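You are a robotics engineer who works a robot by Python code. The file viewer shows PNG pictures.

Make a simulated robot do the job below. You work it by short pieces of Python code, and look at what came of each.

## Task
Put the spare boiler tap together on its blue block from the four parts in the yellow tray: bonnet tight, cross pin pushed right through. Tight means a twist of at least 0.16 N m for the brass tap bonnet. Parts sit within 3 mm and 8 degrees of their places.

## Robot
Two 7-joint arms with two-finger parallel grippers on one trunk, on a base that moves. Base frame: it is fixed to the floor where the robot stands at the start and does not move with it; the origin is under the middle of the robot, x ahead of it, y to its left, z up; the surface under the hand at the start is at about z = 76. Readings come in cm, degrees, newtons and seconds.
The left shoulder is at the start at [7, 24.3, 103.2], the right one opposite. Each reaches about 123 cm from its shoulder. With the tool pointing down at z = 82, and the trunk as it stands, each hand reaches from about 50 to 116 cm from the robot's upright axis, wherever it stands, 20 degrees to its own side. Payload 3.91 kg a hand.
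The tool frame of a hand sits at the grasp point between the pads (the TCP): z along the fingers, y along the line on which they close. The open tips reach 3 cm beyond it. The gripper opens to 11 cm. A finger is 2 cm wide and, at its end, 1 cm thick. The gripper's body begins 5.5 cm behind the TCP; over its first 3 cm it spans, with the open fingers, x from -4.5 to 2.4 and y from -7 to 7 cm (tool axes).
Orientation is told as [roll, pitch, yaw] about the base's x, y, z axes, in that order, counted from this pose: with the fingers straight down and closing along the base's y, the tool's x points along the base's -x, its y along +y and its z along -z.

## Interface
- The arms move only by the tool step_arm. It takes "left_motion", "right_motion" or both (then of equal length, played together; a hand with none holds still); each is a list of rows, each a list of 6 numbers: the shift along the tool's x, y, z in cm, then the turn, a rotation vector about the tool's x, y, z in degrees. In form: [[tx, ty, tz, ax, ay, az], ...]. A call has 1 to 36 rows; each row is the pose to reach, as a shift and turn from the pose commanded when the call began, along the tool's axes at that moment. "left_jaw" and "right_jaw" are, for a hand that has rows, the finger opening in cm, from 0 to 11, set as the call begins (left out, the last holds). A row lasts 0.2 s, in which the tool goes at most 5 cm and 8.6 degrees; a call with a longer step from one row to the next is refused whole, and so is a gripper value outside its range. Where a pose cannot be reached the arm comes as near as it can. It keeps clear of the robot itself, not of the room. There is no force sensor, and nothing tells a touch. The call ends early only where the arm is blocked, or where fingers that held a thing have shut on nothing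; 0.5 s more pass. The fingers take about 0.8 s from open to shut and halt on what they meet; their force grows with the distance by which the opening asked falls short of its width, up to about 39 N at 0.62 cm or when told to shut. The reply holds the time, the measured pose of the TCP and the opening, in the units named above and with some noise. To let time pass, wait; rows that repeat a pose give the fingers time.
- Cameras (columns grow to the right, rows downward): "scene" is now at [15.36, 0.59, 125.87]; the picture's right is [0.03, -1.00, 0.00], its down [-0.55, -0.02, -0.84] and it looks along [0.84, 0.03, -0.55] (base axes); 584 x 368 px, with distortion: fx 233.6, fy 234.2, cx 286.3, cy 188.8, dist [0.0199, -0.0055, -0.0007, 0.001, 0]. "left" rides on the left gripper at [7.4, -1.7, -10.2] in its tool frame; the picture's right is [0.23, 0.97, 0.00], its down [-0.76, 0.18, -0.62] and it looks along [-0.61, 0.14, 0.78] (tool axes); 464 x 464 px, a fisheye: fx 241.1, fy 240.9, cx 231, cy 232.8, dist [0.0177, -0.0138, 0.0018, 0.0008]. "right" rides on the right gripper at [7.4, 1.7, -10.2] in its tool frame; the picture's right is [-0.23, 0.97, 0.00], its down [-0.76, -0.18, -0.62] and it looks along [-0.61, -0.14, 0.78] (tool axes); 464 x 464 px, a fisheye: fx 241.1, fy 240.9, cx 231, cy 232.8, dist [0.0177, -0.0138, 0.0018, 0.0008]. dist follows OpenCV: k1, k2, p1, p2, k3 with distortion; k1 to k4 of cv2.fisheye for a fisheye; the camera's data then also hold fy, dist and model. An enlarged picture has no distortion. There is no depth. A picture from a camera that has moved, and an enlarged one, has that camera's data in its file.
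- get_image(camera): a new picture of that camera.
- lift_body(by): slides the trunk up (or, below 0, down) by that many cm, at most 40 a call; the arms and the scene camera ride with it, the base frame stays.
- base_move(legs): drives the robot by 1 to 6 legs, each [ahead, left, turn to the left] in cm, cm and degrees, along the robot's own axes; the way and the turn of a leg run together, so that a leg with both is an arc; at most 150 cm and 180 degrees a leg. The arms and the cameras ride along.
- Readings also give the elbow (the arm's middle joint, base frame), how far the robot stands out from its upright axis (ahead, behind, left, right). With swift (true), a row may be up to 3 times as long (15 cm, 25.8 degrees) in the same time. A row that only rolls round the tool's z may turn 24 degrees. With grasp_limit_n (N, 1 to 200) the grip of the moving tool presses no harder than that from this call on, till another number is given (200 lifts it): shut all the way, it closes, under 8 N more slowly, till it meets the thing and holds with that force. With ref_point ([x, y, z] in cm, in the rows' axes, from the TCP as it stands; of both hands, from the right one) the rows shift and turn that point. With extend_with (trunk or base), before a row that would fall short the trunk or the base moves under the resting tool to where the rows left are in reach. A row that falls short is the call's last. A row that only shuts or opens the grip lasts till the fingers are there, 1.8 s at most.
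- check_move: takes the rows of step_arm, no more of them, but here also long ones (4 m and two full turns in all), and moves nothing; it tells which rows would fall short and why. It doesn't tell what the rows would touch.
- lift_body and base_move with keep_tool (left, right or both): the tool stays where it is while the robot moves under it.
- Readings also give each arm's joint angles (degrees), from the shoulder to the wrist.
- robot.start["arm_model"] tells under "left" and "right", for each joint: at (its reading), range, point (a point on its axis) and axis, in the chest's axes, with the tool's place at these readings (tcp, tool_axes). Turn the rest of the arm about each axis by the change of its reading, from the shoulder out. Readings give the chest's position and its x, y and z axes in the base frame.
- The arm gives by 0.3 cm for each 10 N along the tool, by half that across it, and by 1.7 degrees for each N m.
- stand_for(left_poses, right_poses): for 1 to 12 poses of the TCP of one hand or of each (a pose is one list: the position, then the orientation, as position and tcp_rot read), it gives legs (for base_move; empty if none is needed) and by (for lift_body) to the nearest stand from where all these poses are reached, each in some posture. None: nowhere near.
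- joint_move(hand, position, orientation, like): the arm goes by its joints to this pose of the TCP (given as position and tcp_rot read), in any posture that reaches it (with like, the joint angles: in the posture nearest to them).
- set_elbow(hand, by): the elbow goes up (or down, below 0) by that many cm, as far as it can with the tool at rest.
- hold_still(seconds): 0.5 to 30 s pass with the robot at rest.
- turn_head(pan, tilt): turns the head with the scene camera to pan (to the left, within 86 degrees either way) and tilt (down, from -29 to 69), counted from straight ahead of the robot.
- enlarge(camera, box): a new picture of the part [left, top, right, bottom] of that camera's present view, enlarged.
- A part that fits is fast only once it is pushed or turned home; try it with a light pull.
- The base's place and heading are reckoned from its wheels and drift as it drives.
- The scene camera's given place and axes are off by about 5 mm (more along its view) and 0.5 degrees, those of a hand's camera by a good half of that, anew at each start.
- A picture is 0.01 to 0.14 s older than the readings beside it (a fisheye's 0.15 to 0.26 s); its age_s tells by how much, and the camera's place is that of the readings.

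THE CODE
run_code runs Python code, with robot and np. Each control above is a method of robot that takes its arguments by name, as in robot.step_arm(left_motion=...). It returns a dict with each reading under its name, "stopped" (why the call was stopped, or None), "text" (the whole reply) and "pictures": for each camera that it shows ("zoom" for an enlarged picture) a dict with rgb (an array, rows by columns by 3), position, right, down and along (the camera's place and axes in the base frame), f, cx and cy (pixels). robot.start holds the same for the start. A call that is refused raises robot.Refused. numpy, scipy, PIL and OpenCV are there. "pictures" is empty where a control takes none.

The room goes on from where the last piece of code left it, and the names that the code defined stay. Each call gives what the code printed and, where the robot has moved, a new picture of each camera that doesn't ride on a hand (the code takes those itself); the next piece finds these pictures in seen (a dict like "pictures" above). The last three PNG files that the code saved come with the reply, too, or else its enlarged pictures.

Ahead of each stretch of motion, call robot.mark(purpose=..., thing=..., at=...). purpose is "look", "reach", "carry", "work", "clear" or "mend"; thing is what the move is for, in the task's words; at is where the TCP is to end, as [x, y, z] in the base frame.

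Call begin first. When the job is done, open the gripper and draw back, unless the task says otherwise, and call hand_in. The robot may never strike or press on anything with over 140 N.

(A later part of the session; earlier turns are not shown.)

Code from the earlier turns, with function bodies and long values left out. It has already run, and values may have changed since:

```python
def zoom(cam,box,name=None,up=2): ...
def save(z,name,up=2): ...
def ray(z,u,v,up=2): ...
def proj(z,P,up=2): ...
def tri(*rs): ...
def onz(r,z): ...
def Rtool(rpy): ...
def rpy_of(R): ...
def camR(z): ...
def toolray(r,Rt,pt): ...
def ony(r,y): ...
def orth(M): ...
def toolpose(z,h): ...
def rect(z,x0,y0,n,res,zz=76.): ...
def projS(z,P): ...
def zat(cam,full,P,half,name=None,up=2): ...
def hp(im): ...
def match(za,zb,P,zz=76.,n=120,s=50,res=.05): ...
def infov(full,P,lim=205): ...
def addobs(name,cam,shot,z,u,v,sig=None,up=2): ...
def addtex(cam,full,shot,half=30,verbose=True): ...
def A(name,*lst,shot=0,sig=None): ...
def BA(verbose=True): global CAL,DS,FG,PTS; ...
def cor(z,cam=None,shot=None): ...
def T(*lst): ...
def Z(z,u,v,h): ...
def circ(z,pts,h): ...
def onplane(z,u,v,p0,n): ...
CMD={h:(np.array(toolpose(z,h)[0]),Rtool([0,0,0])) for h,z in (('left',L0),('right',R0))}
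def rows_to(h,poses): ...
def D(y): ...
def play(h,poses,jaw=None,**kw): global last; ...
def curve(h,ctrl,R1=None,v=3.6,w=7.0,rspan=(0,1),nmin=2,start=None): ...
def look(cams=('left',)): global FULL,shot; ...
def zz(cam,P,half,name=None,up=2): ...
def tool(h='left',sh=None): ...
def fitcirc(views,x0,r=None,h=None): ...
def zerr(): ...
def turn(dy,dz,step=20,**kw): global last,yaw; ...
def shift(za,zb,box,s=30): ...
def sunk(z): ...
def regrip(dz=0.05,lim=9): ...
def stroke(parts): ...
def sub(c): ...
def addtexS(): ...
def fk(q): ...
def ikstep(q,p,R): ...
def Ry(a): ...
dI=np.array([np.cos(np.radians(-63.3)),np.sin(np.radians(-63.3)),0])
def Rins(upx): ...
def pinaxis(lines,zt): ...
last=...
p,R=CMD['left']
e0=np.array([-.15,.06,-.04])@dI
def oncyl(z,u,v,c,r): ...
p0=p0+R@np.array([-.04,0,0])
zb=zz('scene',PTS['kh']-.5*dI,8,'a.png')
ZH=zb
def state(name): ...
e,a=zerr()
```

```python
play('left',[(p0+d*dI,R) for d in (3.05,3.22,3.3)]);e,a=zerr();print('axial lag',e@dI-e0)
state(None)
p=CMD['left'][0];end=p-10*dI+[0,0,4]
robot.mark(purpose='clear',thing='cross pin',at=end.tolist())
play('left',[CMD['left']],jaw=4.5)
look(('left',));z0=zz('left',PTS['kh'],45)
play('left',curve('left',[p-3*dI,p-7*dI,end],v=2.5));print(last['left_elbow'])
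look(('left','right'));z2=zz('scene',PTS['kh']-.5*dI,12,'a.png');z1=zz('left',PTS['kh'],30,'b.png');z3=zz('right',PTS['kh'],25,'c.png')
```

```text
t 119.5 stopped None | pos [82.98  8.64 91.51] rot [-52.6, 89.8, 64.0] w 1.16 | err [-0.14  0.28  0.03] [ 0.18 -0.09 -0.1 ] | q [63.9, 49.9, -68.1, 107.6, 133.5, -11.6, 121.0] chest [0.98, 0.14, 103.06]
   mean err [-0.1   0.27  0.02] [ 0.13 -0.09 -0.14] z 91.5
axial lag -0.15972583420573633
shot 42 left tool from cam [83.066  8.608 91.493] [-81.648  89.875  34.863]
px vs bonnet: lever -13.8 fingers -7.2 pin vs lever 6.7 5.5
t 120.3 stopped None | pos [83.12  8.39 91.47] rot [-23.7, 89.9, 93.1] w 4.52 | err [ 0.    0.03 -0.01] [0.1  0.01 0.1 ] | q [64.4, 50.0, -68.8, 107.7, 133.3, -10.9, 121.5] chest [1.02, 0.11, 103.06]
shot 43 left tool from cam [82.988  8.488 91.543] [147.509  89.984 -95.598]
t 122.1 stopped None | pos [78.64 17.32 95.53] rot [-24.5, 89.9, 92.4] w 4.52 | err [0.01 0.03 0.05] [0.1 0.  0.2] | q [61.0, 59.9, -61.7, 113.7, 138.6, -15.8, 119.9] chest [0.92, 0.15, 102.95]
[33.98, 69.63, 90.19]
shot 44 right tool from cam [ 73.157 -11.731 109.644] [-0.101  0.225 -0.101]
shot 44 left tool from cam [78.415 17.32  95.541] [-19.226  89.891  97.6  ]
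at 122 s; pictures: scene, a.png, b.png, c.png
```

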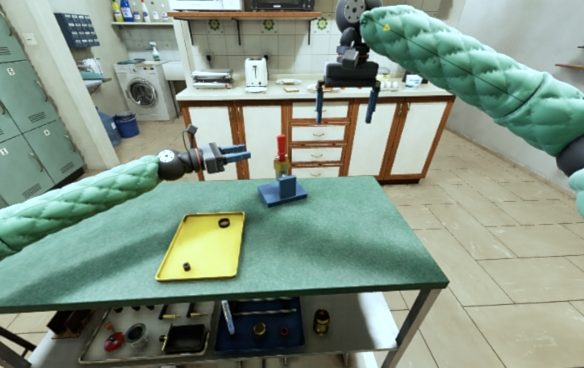

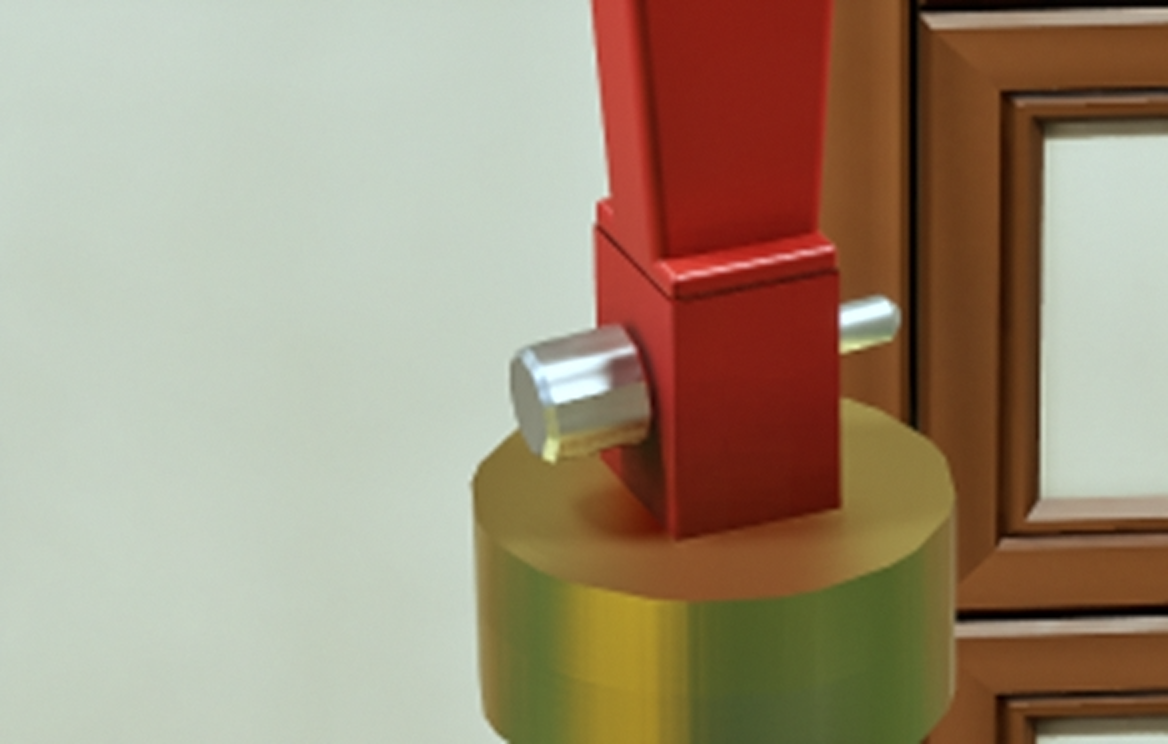

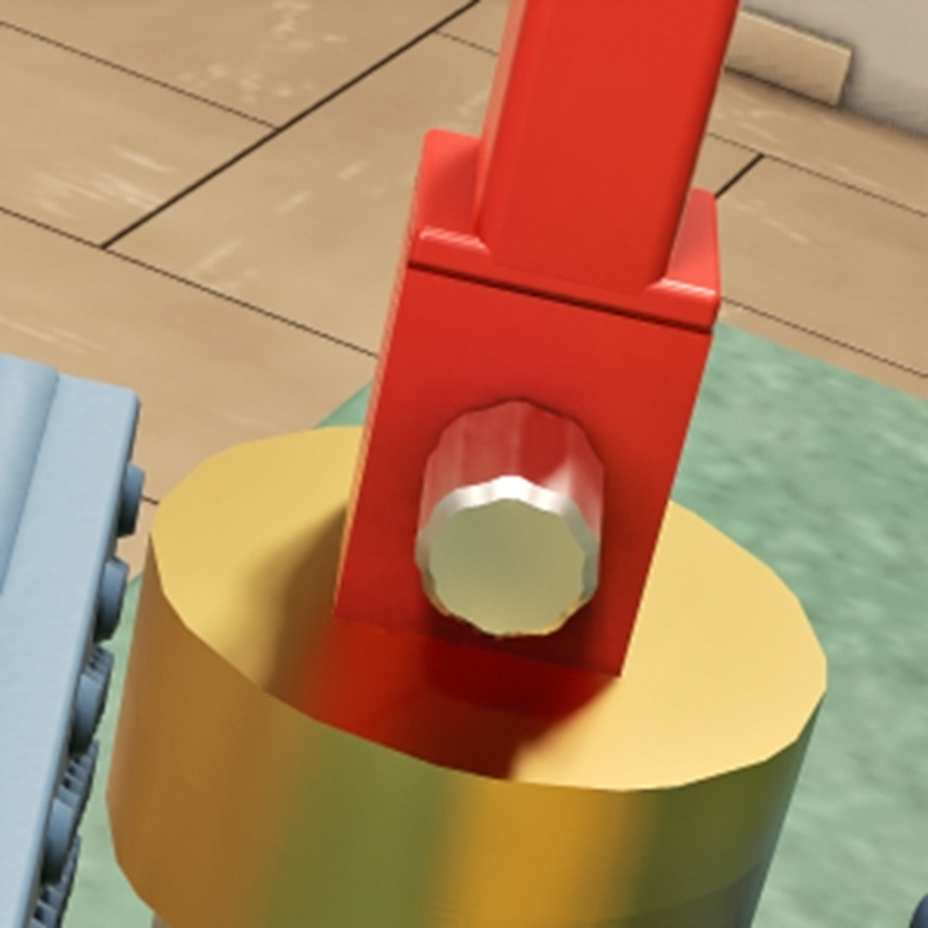

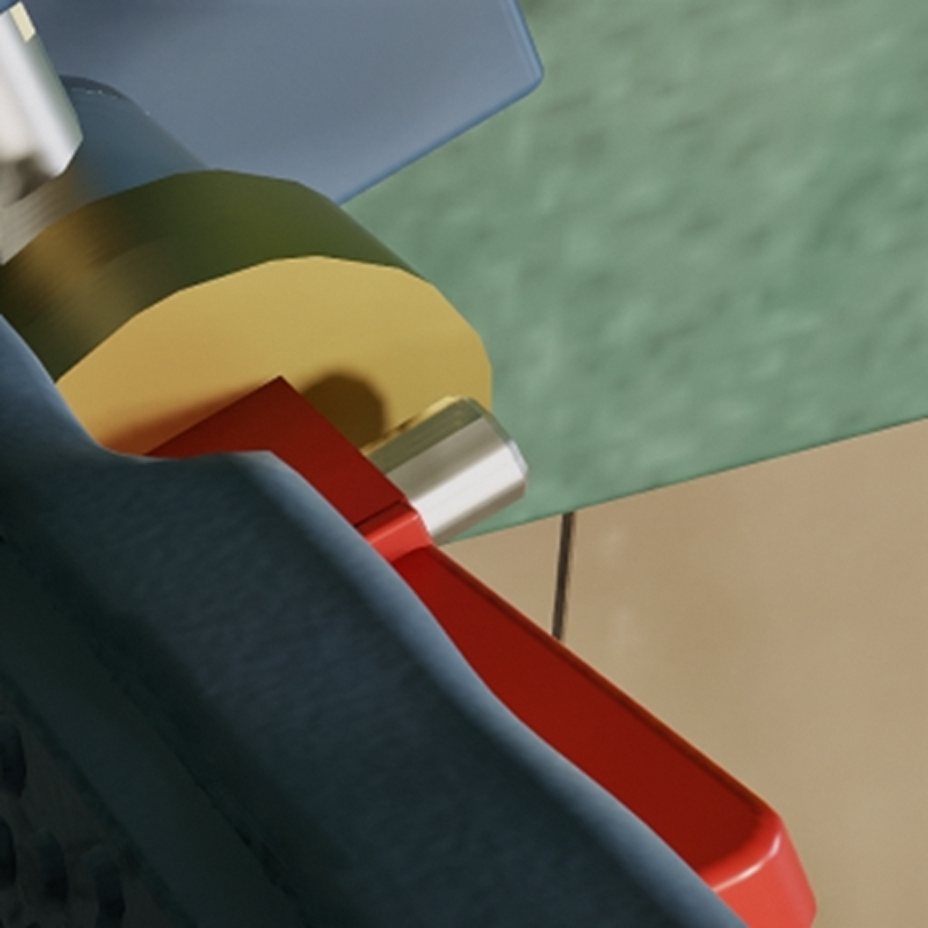

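```python
za=z2
last=robot.hold_still(seconds=2)
look(('left',));zb=zz('scene',PTS['kh']-.5*dI,12)
print('head',shift(za,zb,(500,320,660,470))[0],'bonnet',shift(za,zb,(860,480,980,700))[0])
zz('scene',PTS['kh']+[0,0,-5],34,'a.png');zoom('scene',[140,120,340,290],'b.png')
```

```text
shot 45 left tool from cam [78.414 17.304 95.548] [-21.237  89.933  95.573]
head [0.359 0.577] bonnet [ 0.377 -0.139]
at 124 s; pictures: scene, a.png, b.png
```

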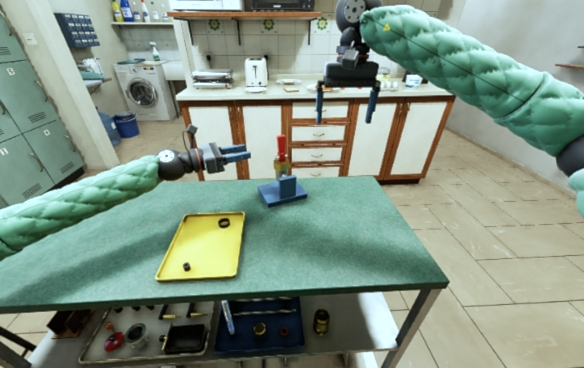

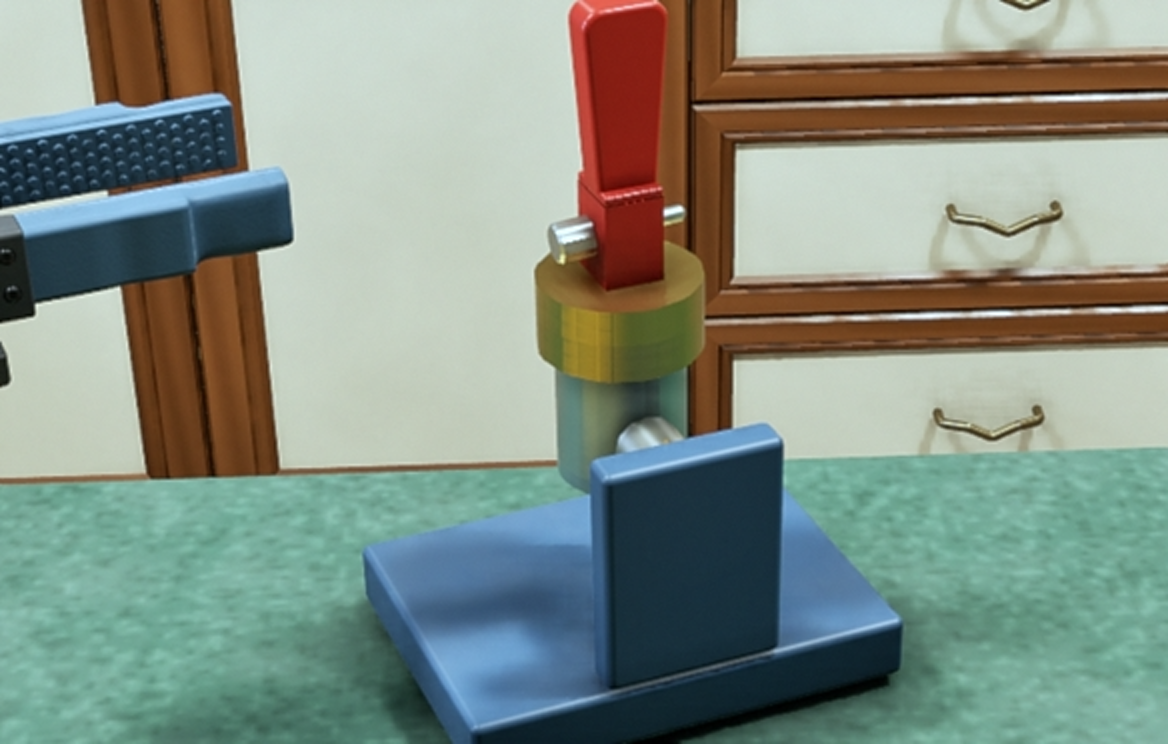

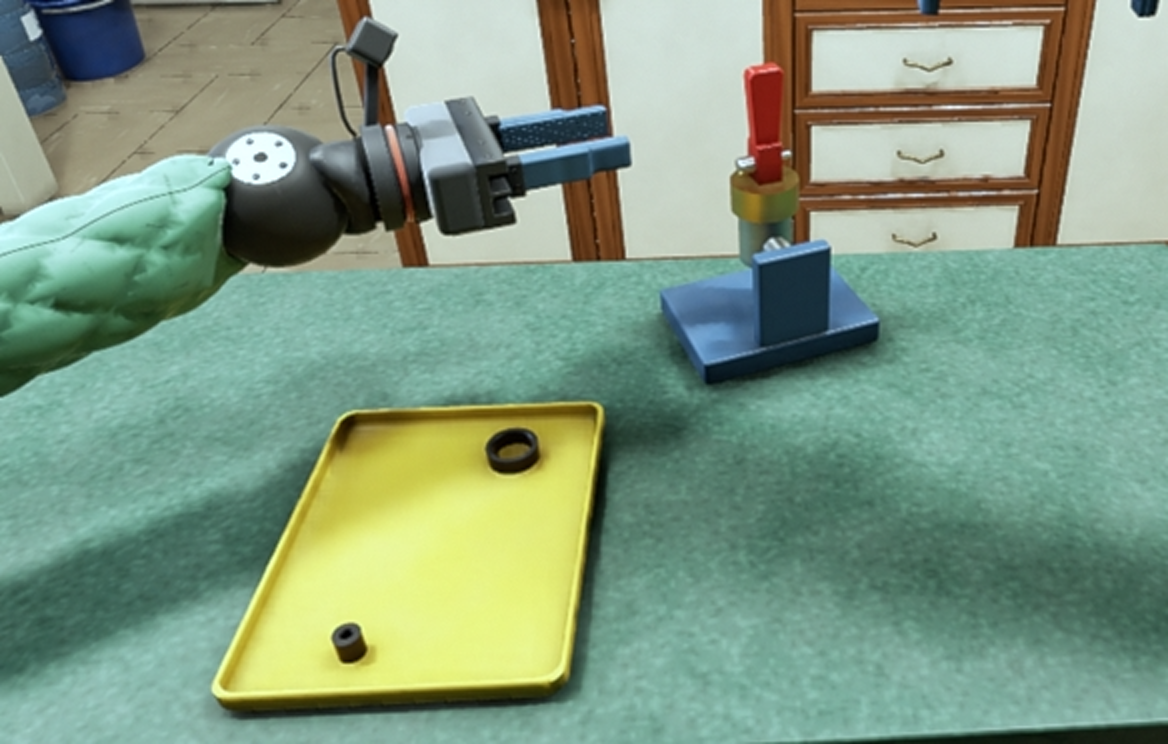

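Request:
hand_in()

```text
Handed in.
```

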